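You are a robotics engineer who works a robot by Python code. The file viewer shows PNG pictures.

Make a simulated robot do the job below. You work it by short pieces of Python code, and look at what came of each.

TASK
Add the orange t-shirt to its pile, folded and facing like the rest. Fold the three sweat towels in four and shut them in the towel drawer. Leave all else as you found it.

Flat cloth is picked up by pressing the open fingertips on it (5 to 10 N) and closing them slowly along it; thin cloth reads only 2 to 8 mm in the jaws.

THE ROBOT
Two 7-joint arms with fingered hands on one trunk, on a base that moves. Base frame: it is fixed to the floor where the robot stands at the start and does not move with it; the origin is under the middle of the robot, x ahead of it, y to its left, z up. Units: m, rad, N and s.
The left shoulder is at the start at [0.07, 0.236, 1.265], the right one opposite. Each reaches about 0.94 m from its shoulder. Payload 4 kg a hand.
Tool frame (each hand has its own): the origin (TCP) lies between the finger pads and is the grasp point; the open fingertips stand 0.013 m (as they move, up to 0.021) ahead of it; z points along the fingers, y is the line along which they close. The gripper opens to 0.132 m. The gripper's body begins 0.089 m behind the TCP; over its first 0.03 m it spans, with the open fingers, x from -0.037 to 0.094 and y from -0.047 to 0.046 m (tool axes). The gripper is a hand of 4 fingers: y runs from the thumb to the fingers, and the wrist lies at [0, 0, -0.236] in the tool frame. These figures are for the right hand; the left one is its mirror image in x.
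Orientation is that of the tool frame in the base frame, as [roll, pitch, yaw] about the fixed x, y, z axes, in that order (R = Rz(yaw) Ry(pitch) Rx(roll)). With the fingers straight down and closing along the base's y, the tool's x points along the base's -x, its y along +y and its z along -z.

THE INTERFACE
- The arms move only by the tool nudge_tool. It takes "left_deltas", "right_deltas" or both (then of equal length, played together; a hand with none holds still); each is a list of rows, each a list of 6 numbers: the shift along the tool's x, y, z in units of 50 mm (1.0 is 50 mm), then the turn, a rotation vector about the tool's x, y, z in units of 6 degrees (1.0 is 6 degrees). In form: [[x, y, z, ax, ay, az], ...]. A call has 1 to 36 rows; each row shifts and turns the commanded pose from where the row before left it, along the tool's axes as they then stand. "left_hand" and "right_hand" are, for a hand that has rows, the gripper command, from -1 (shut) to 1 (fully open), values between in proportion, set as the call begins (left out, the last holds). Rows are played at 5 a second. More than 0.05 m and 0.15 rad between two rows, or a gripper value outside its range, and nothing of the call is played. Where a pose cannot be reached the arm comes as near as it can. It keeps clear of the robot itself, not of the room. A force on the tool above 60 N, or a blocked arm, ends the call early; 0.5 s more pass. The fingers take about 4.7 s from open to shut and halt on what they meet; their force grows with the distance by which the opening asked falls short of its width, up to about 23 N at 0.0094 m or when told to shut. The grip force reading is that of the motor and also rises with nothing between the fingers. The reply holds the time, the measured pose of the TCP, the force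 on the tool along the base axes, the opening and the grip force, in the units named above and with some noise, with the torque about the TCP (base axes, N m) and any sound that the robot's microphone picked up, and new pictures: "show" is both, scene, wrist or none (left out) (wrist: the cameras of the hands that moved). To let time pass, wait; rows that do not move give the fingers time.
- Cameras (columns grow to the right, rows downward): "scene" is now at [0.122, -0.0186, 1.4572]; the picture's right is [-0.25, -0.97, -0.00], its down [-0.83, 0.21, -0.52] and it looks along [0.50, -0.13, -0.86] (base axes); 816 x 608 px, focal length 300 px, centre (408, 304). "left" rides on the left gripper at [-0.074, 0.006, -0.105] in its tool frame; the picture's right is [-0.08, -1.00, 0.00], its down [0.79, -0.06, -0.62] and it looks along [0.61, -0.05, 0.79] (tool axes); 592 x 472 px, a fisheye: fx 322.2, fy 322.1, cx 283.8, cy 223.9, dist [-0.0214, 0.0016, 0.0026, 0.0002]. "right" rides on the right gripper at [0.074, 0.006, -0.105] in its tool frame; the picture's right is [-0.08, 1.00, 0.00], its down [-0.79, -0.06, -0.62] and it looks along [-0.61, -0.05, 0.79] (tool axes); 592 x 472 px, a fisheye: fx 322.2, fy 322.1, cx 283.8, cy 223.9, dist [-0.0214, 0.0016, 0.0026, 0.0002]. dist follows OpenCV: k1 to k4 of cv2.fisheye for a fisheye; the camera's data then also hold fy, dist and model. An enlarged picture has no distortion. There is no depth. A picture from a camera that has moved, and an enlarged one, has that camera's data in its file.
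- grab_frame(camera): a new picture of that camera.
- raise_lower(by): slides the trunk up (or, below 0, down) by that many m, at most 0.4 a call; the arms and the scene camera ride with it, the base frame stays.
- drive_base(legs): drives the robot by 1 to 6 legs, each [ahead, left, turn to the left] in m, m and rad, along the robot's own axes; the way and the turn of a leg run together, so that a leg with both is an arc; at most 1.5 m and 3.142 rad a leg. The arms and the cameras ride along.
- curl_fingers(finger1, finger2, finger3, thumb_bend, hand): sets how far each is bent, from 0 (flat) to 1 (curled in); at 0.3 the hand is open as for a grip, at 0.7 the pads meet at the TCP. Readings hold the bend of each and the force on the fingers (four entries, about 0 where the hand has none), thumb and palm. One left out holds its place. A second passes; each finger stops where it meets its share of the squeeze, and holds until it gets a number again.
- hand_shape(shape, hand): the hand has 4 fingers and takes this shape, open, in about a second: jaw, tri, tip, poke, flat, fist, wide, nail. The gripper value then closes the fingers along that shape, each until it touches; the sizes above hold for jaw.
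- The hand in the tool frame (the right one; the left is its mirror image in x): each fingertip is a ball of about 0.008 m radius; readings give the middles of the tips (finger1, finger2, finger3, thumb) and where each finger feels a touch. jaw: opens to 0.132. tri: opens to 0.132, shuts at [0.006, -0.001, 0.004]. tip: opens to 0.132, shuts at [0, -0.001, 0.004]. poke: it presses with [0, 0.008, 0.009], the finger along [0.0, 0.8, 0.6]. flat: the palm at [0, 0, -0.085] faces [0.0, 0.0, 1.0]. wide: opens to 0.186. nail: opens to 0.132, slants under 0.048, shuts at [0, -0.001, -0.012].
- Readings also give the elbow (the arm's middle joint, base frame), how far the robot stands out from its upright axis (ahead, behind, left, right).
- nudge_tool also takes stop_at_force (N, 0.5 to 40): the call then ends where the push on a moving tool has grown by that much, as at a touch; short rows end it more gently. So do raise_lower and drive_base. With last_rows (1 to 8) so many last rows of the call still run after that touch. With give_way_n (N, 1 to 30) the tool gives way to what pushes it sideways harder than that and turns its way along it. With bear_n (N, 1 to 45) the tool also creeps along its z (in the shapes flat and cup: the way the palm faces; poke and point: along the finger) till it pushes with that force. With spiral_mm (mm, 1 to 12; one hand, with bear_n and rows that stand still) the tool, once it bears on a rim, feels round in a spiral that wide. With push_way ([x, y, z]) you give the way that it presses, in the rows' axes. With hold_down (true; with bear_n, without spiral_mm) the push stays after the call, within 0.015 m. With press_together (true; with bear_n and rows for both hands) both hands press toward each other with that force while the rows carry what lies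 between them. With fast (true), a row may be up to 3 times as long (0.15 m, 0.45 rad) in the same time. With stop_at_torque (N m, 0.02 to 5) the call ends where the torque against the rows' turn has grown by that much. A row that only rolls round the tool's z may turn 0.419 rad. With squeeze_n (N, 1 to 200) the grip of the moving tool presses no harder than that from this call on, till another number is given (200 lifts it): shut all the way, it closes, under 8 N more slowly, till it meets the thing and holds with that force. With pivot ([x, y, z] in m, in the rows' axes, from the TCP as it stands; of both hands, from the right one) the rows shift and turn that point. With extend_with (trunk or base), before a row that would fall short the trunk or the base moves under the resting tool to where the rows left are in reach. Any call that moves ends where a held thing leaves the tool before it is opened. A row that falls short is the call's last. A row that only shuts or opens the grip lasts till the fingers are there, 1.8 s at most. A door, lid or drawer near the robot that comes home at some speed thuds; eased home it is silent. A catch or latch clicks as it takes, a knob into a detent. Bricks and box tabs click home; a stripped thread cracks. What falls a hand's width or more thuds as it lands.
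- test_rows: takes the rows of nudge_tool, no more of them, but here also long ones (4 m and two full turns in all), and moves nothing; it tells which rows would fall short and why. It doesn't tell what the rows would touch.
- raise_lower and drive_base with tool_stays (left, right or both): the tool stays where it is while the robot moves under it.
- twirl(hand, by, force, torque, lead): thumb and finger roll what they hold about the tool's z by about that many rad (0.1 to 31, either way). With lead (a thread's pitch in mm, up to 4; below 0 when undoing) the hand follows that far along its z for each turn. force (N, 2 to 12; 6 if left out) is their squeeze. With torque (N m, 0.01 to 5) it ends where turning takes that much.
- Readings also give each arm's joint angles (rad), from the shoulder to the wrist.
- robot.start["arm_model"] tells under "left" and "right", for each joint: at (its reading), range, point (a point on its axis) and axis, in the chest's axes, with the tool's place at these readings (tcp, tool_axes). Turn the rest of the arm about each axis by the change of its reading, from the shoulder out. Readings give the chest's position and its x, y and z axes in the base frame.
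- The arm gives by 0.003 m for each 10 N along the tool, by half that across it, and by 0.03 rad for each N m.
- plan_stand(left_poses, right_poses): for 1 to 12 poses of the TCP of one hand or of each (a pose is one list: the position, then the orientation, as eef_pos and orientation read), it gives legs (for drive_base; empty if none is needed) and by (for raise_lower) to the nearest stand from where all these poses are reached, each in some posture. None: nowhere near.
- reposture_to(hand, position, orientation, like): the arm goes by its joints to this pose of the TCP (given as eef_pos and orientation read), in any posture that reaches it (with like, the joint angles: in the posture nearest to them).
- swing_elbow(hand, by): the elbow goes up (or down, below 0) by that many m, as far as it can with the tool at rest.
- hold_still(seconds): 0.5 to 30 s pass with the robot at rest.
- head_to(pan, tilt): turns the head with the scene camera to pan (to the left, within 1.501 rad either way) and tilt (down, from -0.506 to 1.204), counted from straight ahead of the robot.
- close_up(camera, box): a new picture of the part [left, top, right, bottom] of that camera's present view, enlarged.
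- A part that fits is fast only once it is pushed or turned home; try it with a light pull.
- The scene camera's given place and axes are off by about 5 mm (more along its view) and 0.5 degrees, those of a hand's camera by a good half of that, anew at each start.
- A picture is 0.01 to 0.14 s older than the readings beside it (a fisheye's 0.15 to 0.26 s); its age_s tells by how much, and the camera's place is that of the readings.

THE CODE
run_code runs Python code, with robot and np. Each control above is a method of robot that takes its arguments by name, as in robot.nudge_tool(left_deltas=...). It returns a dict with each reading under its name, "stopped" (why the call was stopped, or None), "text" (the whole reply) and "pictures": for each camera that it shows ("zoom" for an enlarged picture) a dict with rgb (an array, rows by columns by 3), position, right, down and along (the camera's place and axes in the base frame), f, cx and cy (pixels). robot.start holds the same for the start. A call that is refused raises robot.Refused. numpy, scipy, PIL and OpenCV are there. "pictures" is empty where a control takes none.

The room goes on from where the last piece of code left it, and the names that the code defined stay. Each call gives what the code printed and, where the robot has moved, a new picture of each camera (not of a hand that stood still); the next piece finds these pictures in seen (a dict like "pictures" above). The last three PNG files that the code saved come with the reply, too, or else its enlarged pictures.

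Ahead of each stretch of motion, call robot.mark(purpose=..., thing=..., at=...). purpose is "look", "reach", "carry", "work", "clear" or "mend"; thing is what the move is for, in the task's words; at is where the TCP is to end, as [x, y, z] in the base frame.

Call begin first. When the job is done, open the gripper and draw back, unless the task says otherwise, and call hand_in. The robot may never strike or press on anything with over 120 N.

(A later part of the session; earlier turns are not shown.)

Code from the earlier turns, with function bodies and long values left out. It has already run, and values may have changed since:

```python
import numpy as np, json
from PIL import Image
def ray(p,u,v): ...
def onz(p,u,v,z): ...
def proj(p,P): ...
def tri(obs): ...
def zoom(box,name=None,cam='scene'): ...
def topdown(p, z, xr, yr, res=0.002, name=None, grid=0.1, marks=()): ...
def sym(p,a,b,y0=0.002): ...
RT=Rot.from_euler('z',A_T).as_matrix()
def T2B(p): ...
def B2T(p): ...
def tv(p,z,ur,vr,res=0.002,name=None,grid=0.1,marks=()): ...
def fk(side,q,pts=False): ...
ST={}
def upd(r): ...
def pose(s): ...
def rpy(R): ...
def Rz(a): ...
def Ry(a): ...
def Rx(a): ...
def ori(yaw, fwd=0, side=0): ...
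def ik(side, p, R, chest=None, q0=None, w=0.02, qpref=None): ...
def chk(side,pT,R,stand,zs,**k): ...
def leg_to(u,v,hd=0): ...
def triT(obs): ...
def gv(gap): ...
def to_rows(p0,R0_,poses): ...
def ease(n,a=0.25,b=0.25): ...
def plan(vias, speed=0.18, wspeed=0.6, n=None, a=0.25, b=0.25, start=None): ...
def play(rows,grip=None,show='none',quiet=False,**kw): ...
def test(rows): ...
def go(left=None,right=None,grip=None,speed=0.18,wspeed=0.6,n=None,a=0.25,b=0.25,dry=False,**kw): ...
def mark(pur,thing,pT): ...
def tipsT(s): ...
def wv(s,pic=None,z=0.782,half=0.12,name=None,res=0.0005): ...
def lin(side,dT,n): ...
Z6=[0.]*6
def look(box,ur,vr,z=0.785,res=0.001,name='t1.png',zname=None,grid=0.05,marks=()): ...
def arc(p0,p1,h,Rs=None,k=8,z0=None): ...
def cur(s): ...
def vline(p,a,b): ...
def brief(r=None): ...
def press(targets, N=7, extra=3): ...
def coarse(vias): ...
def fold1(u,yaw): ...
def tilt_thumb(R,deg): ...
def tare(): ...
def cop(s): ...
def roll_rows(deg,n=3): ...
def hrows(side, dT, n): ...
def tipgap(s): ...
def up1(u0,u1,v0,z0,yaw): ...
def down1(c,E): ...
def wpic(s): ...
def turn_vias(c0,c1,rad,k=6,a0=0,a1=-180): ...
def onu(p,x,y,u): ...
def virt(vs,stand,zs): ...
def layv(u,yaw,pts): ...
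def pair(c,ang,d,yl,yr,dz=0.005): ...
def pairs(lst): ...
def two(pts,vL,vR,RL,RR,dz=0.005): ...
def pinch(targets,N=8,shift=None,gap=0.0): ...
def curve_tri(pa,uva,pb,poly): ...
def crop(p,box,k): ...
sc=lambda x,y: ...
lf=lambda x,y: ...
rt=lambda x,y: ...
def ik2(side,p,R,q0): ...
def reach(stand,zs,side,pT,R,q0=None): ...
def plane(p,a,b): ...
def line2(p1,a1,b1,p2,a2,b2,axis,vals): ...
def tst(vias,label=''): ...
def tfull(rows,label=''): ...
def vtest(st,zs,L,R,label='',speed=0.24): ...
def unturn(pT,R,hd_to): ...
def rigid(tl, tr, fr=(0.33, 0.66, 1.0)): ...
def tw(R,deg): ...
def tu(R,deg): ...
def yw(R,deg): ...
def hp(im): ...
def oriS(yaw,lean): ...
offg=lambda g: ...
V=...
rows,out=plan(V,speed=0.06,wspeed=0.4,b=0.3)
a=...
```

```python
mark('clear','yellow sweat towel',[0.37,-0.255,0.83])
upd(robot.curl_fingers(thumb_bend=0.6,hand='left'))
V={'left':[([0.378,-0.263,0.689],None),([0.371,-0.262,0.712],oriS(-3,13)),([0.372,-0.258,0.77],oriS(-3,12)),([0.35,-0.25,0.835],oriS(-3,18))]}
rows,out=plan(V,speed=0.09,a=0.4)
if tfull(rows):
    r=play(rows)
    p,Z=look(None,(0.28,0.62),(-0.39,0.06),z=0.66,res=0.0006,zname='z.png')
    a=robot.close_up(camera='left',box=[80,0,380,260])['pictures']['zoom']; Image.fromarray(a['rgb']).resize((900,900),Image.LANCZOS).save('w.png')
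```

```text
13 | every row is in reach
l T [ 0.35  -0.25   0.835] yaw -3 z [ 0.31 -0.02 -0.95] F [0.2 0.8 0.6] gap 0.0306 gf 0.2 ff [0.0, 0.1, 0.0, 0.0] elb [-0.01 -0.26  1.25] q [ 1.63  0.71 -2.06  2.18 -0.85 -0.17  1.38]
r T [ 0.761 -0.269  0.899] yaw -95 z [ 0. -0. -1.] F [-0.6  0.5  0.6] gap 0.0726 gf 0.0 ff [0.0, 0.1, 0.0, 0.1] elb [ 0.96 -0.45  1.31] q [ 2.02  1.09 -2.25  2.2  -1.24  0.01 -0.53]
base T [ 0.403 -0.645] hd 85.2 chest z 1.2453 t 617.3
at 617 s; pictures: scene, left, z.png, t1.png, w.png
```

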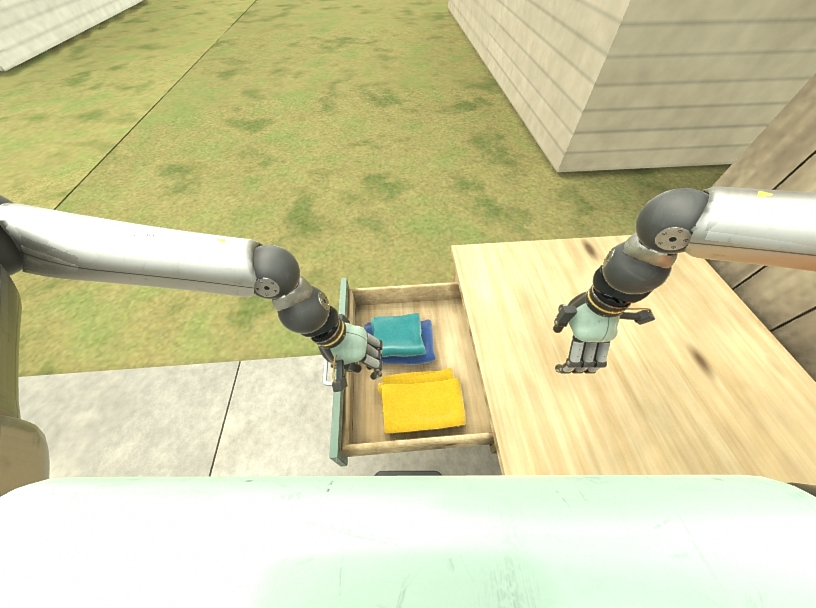

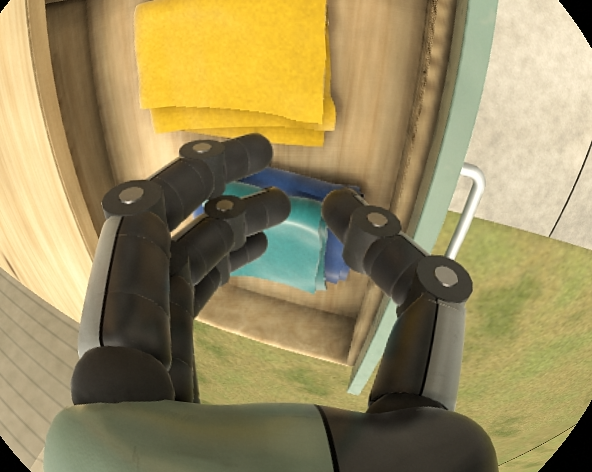

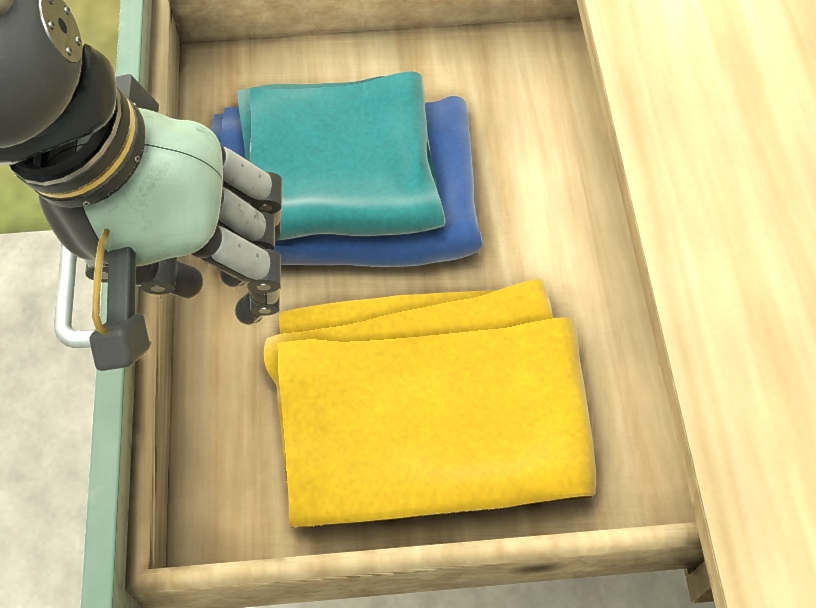

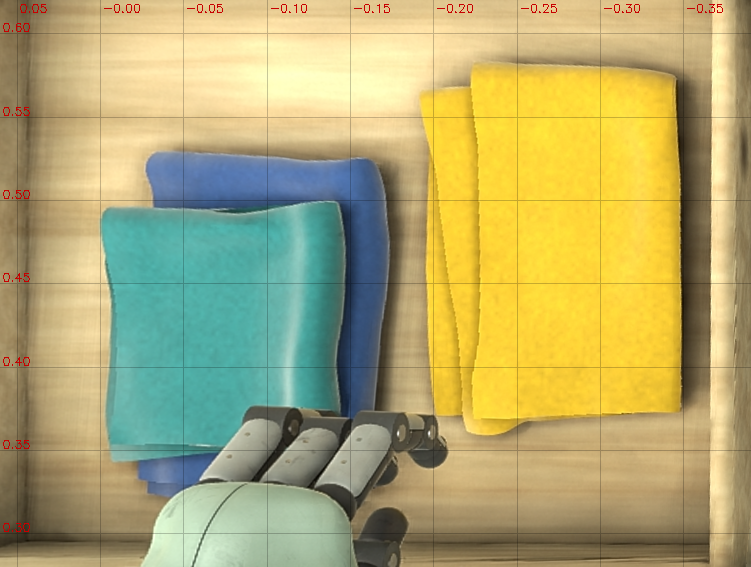

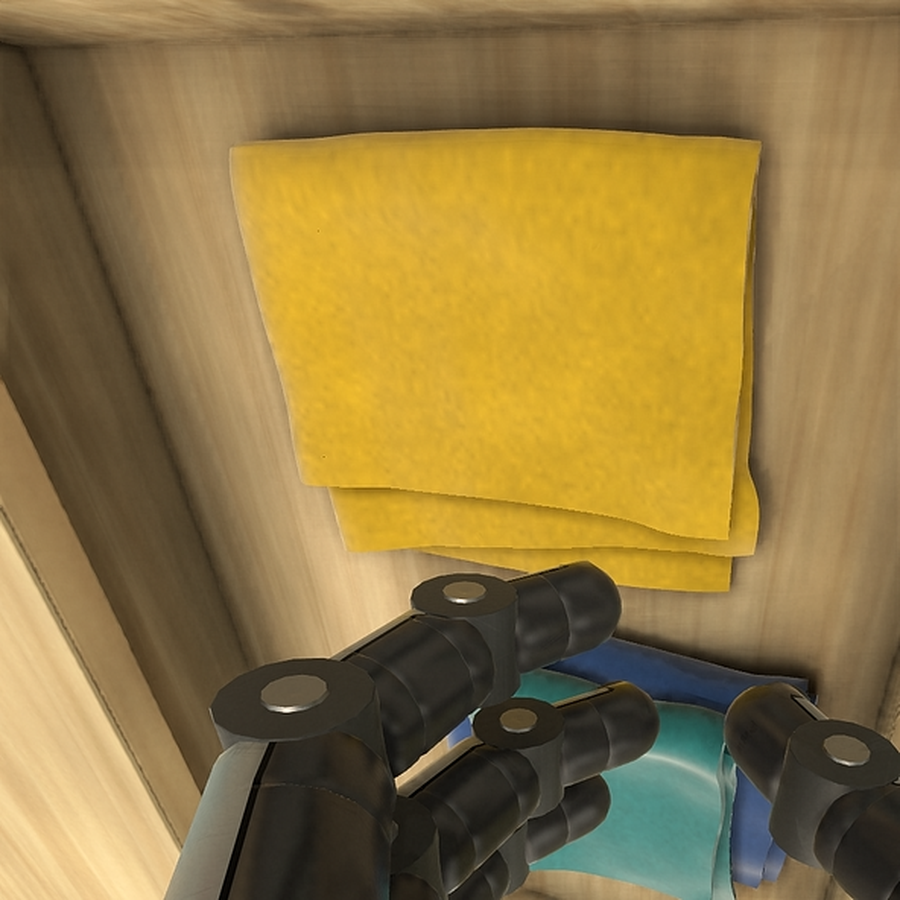

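```python
RH=ori(0,55); zH=(RT.T@RH)[:,2]
bar=np.array([0.221,-0.167,0.6815]); pre=bar-0.06*zH
Wh2=wpic('left')
V={'left':[([0.22,-0.205,0.825],ori(0,35)),([0.168,-0.172,0.755],ori(0,50)),(pre,RH)]}
rows,out=plan(V,speed=0.16)
V2={'left':V['left']+[(bar+0.006*zH,RH),([0.59,-0.167,0.678],RH)]}
if tfull(plan(V2,speed=0.2)[0],'with push') and tfull(rows):
    mark('reach','towel drawer',pre)
    r=play(rows,grip={'left':0.04}); print(ST['left_shape'])
    Wh3=wpic('left'); Z=zoom([290,320,400,410],'z.png')
```

```text
with push 23 | every row is in reach
 11 | every row is in reach
l T [ 0.172 -0.166  0.716] yaw -0 z [ 0.82 -0.   -0.57] F [0.3 0.5 0.7] gap 0.0396 gf 0.0 ff [0.0, 0.0, 0.0, 0.1] elb [-0.09 -0.36  1.15] q [ 1.13  1.04 -2.1   1.36 -0.12  0.79  0.65]
r T [ 0.76  -0.27   0.899] yaw -95 z [ 0. -0. -1.] F [-0.6  0.1  0.7] gap 0.0726 gf 0.1 ff [0.0, 0.1, 0.0, 0.1] elb [ 0.96 -0.45  1.31] q [ 2.02  1.09 -2.25  2.2  -1.24  0.01 -0.54]
base T [ 0.403 -0.645] hd 85.2 chest z 1.2462 t 620.0
jaw
at 620 s; pictures: scene, left, z.png
```

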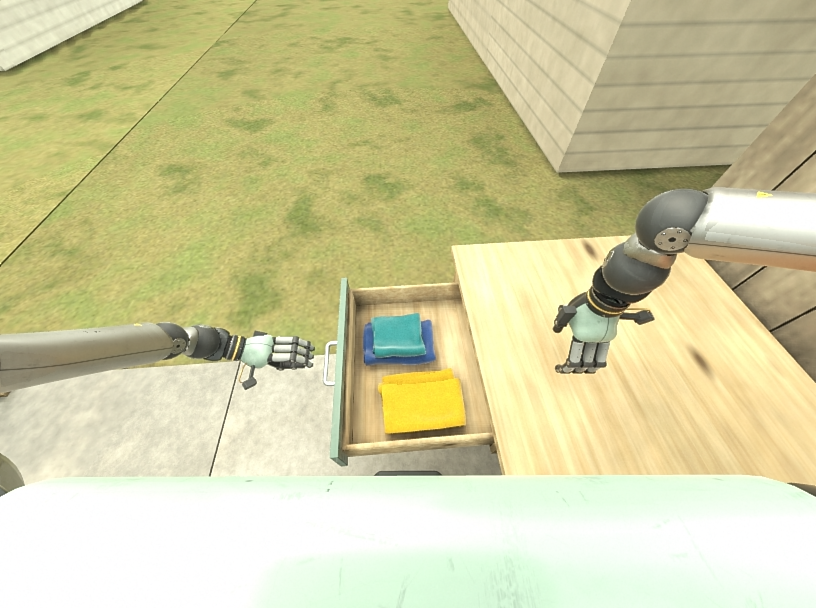

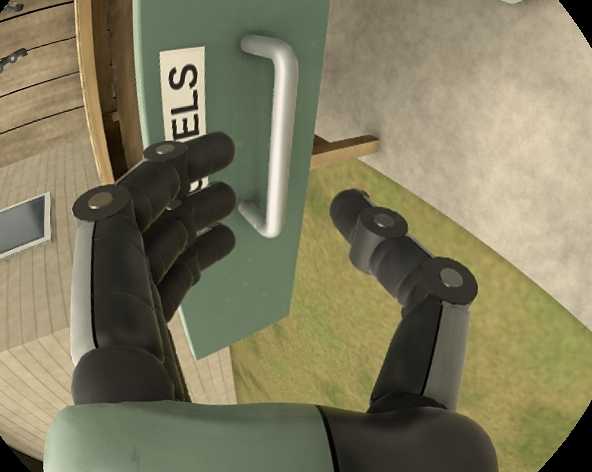

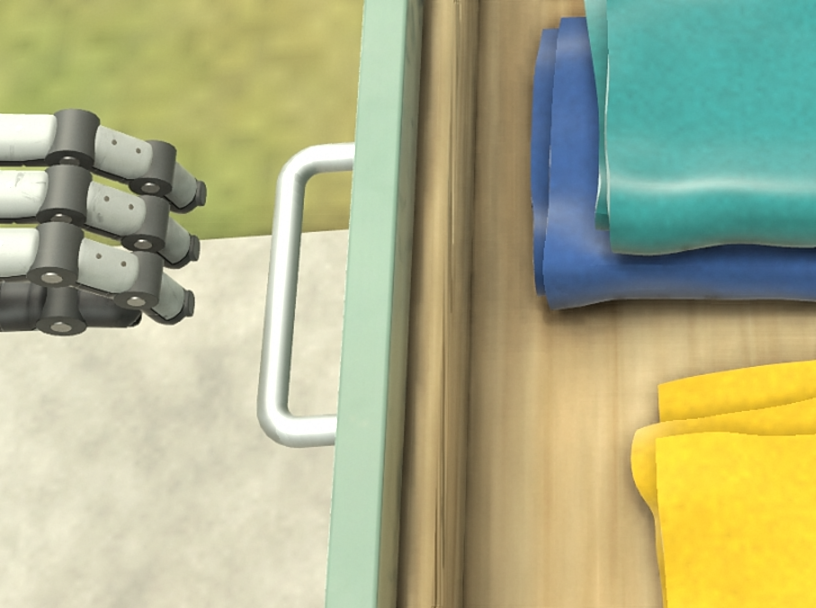

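```python
print(triT([(Z,276,425),(Wh3,284,56)]),triT([(Z,299,163),(Wh3,273,230)]))
n1,c1=plane(Z,(290,210),(274,390));n2,c2=plane(Wh3,(285,80),(276,205))
for v in(-0.13,-0.167,-0.2): print(np.linalg.solve(np.array([n1,n2,[0,1,0]]),[c1,c2,v]).round(4))
o,d=ray(Wh3,281,145);o=B2T(o);d=B2T(d);print('at z=.6815',(o+d*(0.6815-o[2])/d[2]).round(4))
```

```text
(array([ 0.2241, -0.2164,  0.6842]), array([0.0008, 0.0008])) (array([ 0.2253, -0.1013,  0.6818]), array([0.0014, 0.0014]))
[ 0.2225 -0.13    0.6826]
[ 0.2223 -0.167   0.683 ]
[ 0.2221 -0.2     0.6834]
at z=.6815 [ 0.2237 -0.166   0.6815]
at 620 s; pictures: none, as the robot has not moved
```

```python
g=np.array([0.223,-0.162,0.6825])+0.005*zH
mark('reach','towel drawer',g)
r=go(left=[(g,RH)],grip={'left':0.032},speed=0.08,b=0.4,quiet=True)
r=play({'left':[Z6]*6},grip={'left':0.0})
if not r.get('stopped') and ST['left_gripper_force']>10:
    c=cur('left'); tgt=c+[0.325,0,0]
    mark('work','towel drawer',c+[0.352,0,0])
    rows,out=plan({'left':[(tgt,None)]},speed=0.10,a=0.3,b=0.3)
    r=play(rows,give_way_n=8)
```

```text
l T [ 0.229 -0.163  0.677] yaw -0 z [ 0.82 -0.   -0.58] F [ 4.1  2.  -1.6] gap 0.0 gf 23.1 ff [4.2, 0.1, 4.1, 0.0] elb [-0.06 -0.34  1.11] q [ 1.03  0.9  -2.04  1.29 -0.07  0.71  0.69]
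r T [ 0.761 -0.269  0.899] yaw -95 z [ 0.   -0.01 -1.  ] F [-0.7  0.4  0.5] gap 0.0726 gf 0.0 ff [0.1, 0.0, 0.0, 0.0] elb [ 0.96 -0.45  1.31] q [ 2.02  1.09 -2.25  2.2  -1.24  0.01 -0.53]
base T [ 0.403 -0.645] hd 85.2 chest z 1.2461 t 624.1
l T [ 0.547 -0.162  0.673] yaw 0 z [ 0.82 -0.01 -0.58] F [-10.9  -3.6   0.6] gap 0.0 gf 22.8 ff [0.1, 0.0, 0.0, 0.0] elb [ 0.11 -0.29  1.04] q [ 0.93  0.35 -1.82  1.21 -0.19  0.26  0.83]
r T [ 0.76  -0.27   0.899] yaw -95 z [ 0. -0. -1.] F [-0.7  0.5  0.6] gap 0.0726 gf 0.0 ff [0.0, 0.1, 0.1, 0.1] elb [ 0.96 -0.45  1.31] q [ 2.02  1.09 -2.25  2.2  -1.24  0.01 -0.54]
base T [ 0.403 -0.645] hd 85.2 chest z 1.2463 t 629.1
at 629 s; pictures: scene, left
```

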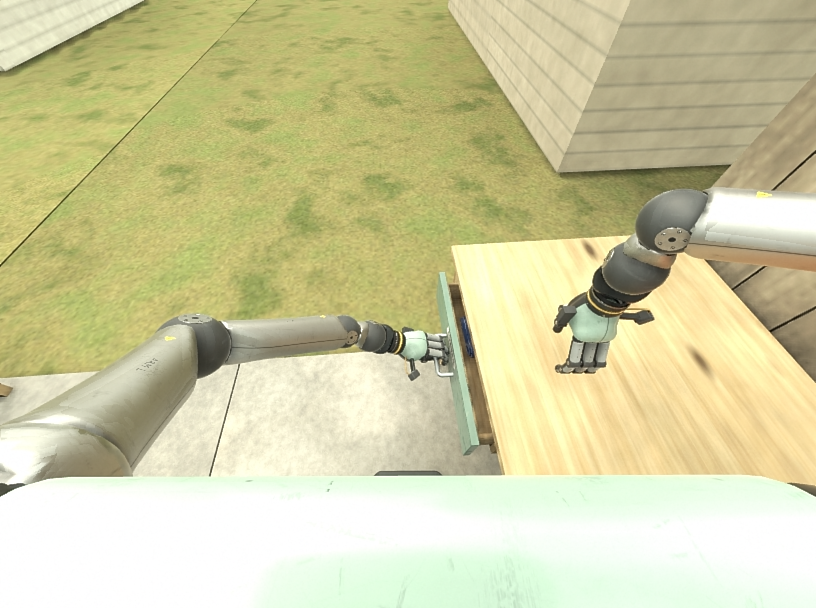

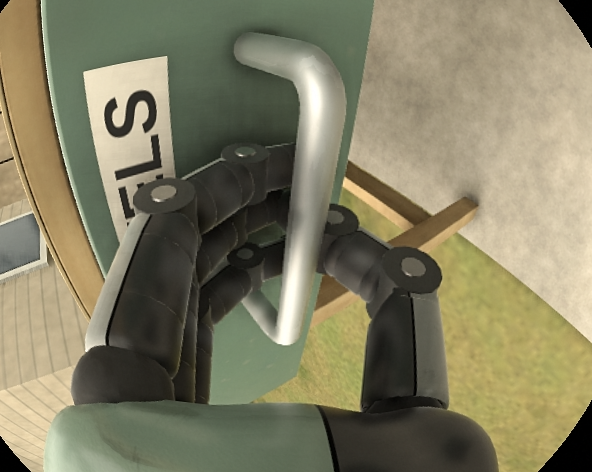

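```python
r=play({'left':lin('left',[0.06,0,0],12)},give_way_n=8,stop_at_force=10)
Z=zoom([400,260,530,470],'z.png')
```

```text
STOPPED: stopped in row 12 (left hand): the force on the tool changed by as much as was asked; the commanded pose now lies on the row's line, as far along as the tool got
| heard: thud / stopped in row 12 (left hand): the force on the tool changed by as much as was asked; the commanded pose now lies on the row's line, as far along as the tool got
l T [ 0.597 -0.161  0.672] yaw 0 z [ 0.81 -0.01 -0.58] F [-7.5 -0.7  0.6] gap 0.0 gf 22.3 ff [0.0, 0.0, 0.0, 0.0] elb [ 0.15 -0.29  1.03] q [ 0.91  0.23 -1.79  1.11 -0.22  0.24  0.83]
r T [ 0.762 -0.269  0.898] yaw -95 z [-0.   -0.01 -1.  ] F [-0.8  0.4  0.6] gap 0.0726 gf 0.1 ff [0.0, 0.1, 0.0, 0.0] elb [ 0.96 -0.45  1.31] q [ 2.02  1.09 -2.25  2.2  -1.24  0.01 -0.54]
base T [ 0.403 -0.645] hd 85.2 chest z 1.2463 t 632.1
at 632 s; pictures: scene, left, z.png
```

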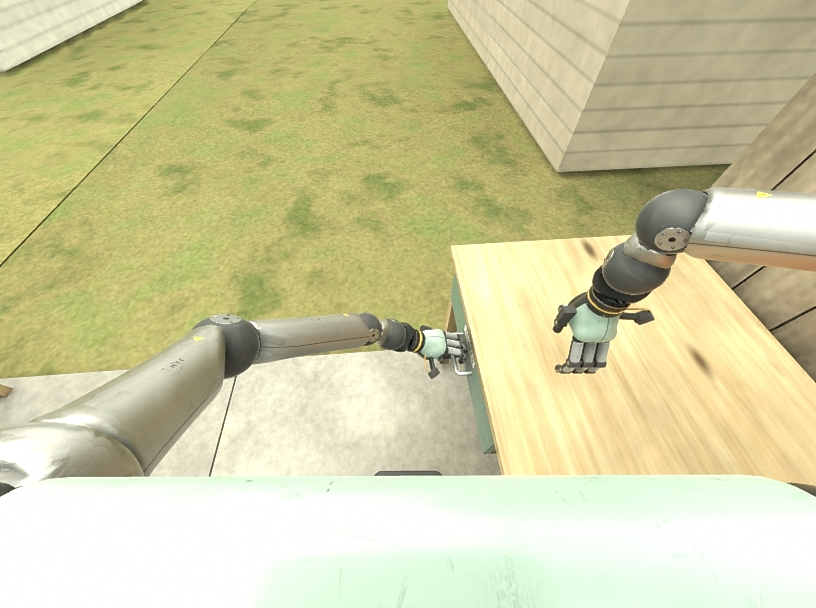

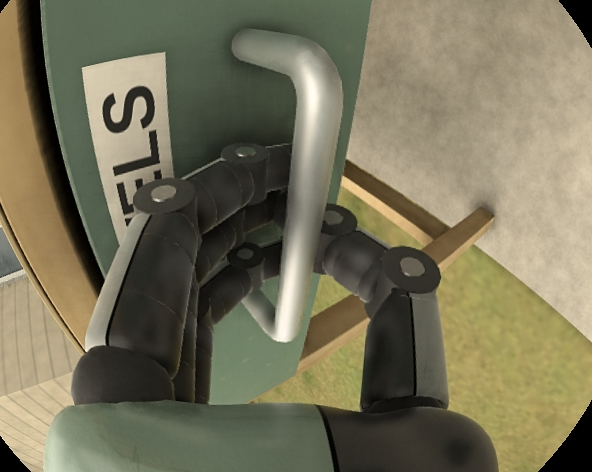

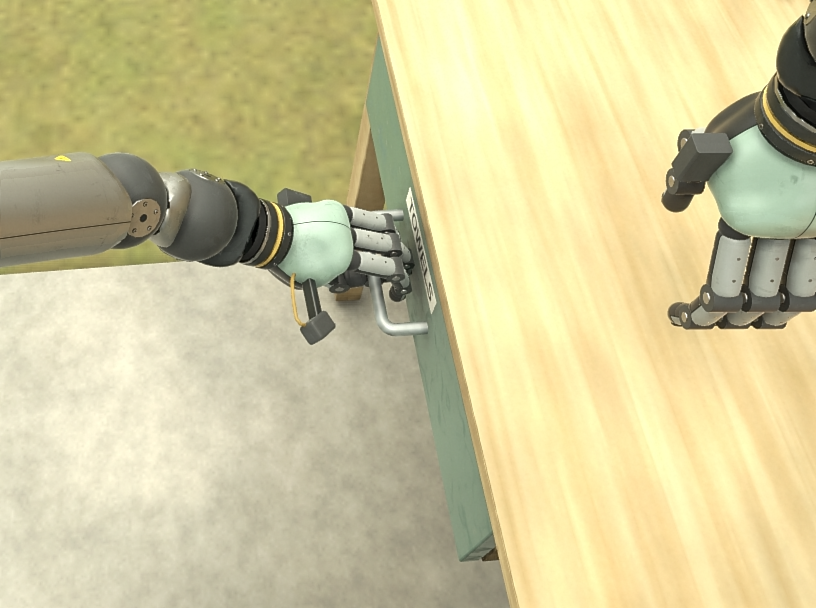

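```python
c=cur('left')
mark('clear','towel drawer',[0.44,-0.2,0.83])
r=play({'left':lin('left',-0.017*zH,8)},grip={'left':0.045})
if ST['left_finger_gap']>0.03:
    c=cur('left')
    rows,out=plan({'left':[(c-0.045*zH,None),([0.49,-0.175,0.76],ori(0,45)),([0.43,-0.22,0.85],ori(-5,25))]},speed=0.14,a=0.35)
    if tfull(rows): r=play(rows,grip={'left':0.09})
Z=zoom([400,260,530,470],'z.png')
```

```text
l T [ 0.581 -0.16   0.68 ] yaw 0 z [ 0.81 -0.   -0.58] F [-10.2   0.7  -1.8] gap 0.048 gf 0.1 ff [3.2, 4.5, 2.7, 0.1] elb [ 0.13 -0.29  1.03] q [ 0.92  0.28 -1.79  1.18 -0.23  0.23  0.83]
r T [ 0.76  -0.269  0.899] yaw -95 z [ 0. -0. -1.] F [-0.9  0.4  0.5] gap 0.0726 gf 0.1 ff [0.1, 0.0, 0.0, 0.0] elb [ 0.96 -0.45  1.31] q [ 2.02  1.09 -2.25  2.2  -1.24  0.01 -0.54]
base T [ 0.403 -0.645] hd 85.2 chest z 1.2464 t 634.2
 12 | every row is in reach
l T [ 0.435 -0.221  0.852] yaw -6 z [ 0.42  0.   -0.91] F [0.2 0.6 0.7] gap 0.0902 gf 0.1 ff [0.0, 0.1, 0.0, 0.0] elb [ 0.03 -0.25  1.2 ] q [ 1.44  0.61 -1.78  2.04 -0.92 -0.18  1.32]
r T [ 0.761 -0.27   0.899] yaw -95 z [ 0. -0. -1.] F [-0.7  0.4  0.4] gap 0.0726 gf 0.0 ff [0.0, 0.0, 0.0, 0.0] elb [ 0.96 -0.45  1.31] q [ 2.02  1.09 -2.25  2.2  -1.24  0.01 -0.54]
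base T [ 0.403 -0.645] hd 85.2 chest z 1.2461 t 637.5
at 638 s; pictures: scene, left, z.png
```

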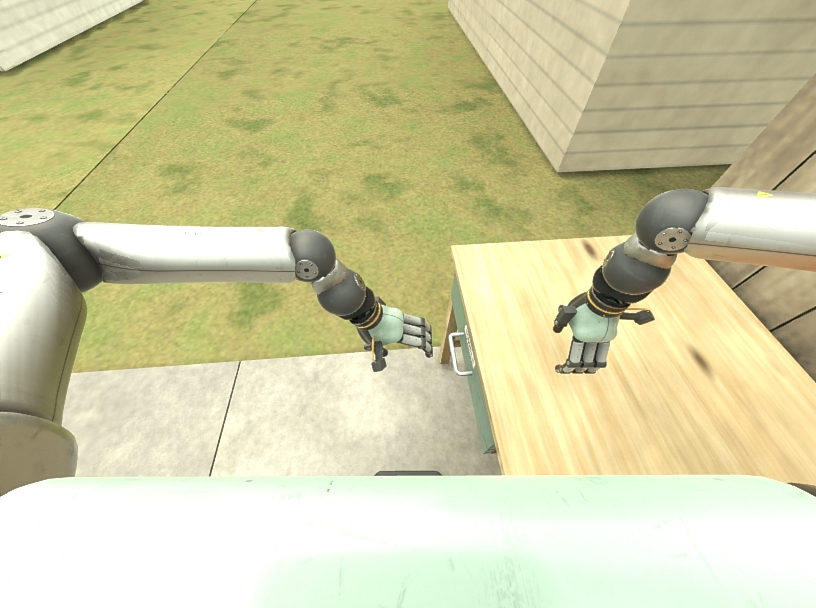

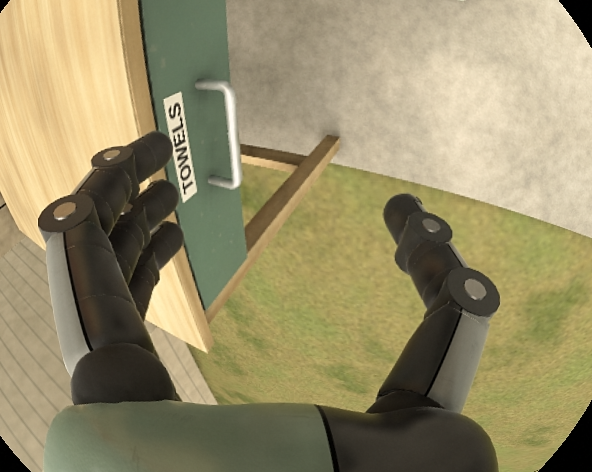

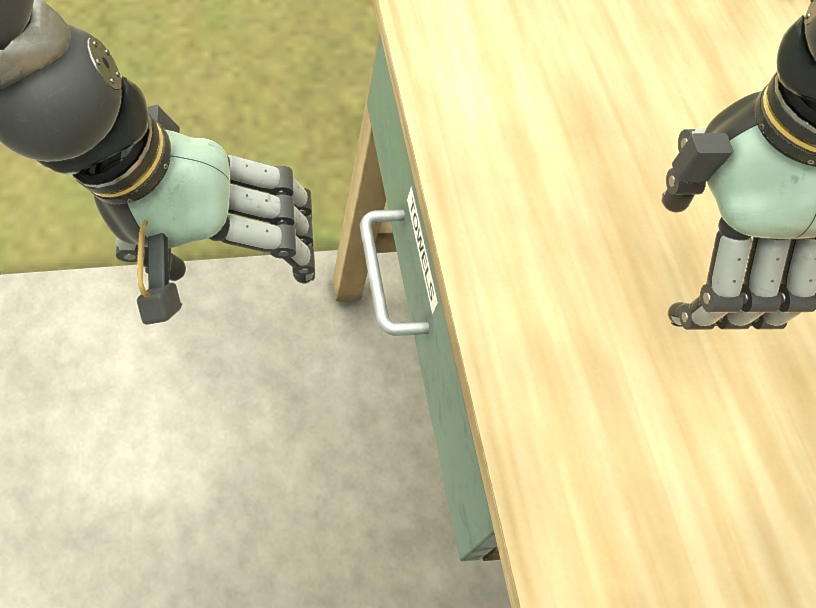

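```python
pl=wpic('left')
print('now: right foot',triT([(Z,424,328),(pl,199,85)]),' left foot',triT([(Z,401,214),(pl,213,182)]))
print('before opening: feet at u 0.613 / 0.614')
print(ST['left_contact_force'],ST['right_contact_force'],ST['left_finger_gap'],ST['right_finger_gap'])
```

```text
now: right foot (array([ 0.6089, -0.2223,  0.6865]), array([0.0001, 0.0001]))  left foot (array([ 0.612 , -0.0988,  0.681 ]), array([0.0001, 0.0001]))
before opening: feet at u 0.613 / 0.614
[0.1, 0.6, 0.7] [-0.7, 0.3, 0.4] 0.0902 0.0726
at 638 s; pictures: none, as the robot has not moved
```

Request:
hand_in()

```text
Handed in.
```

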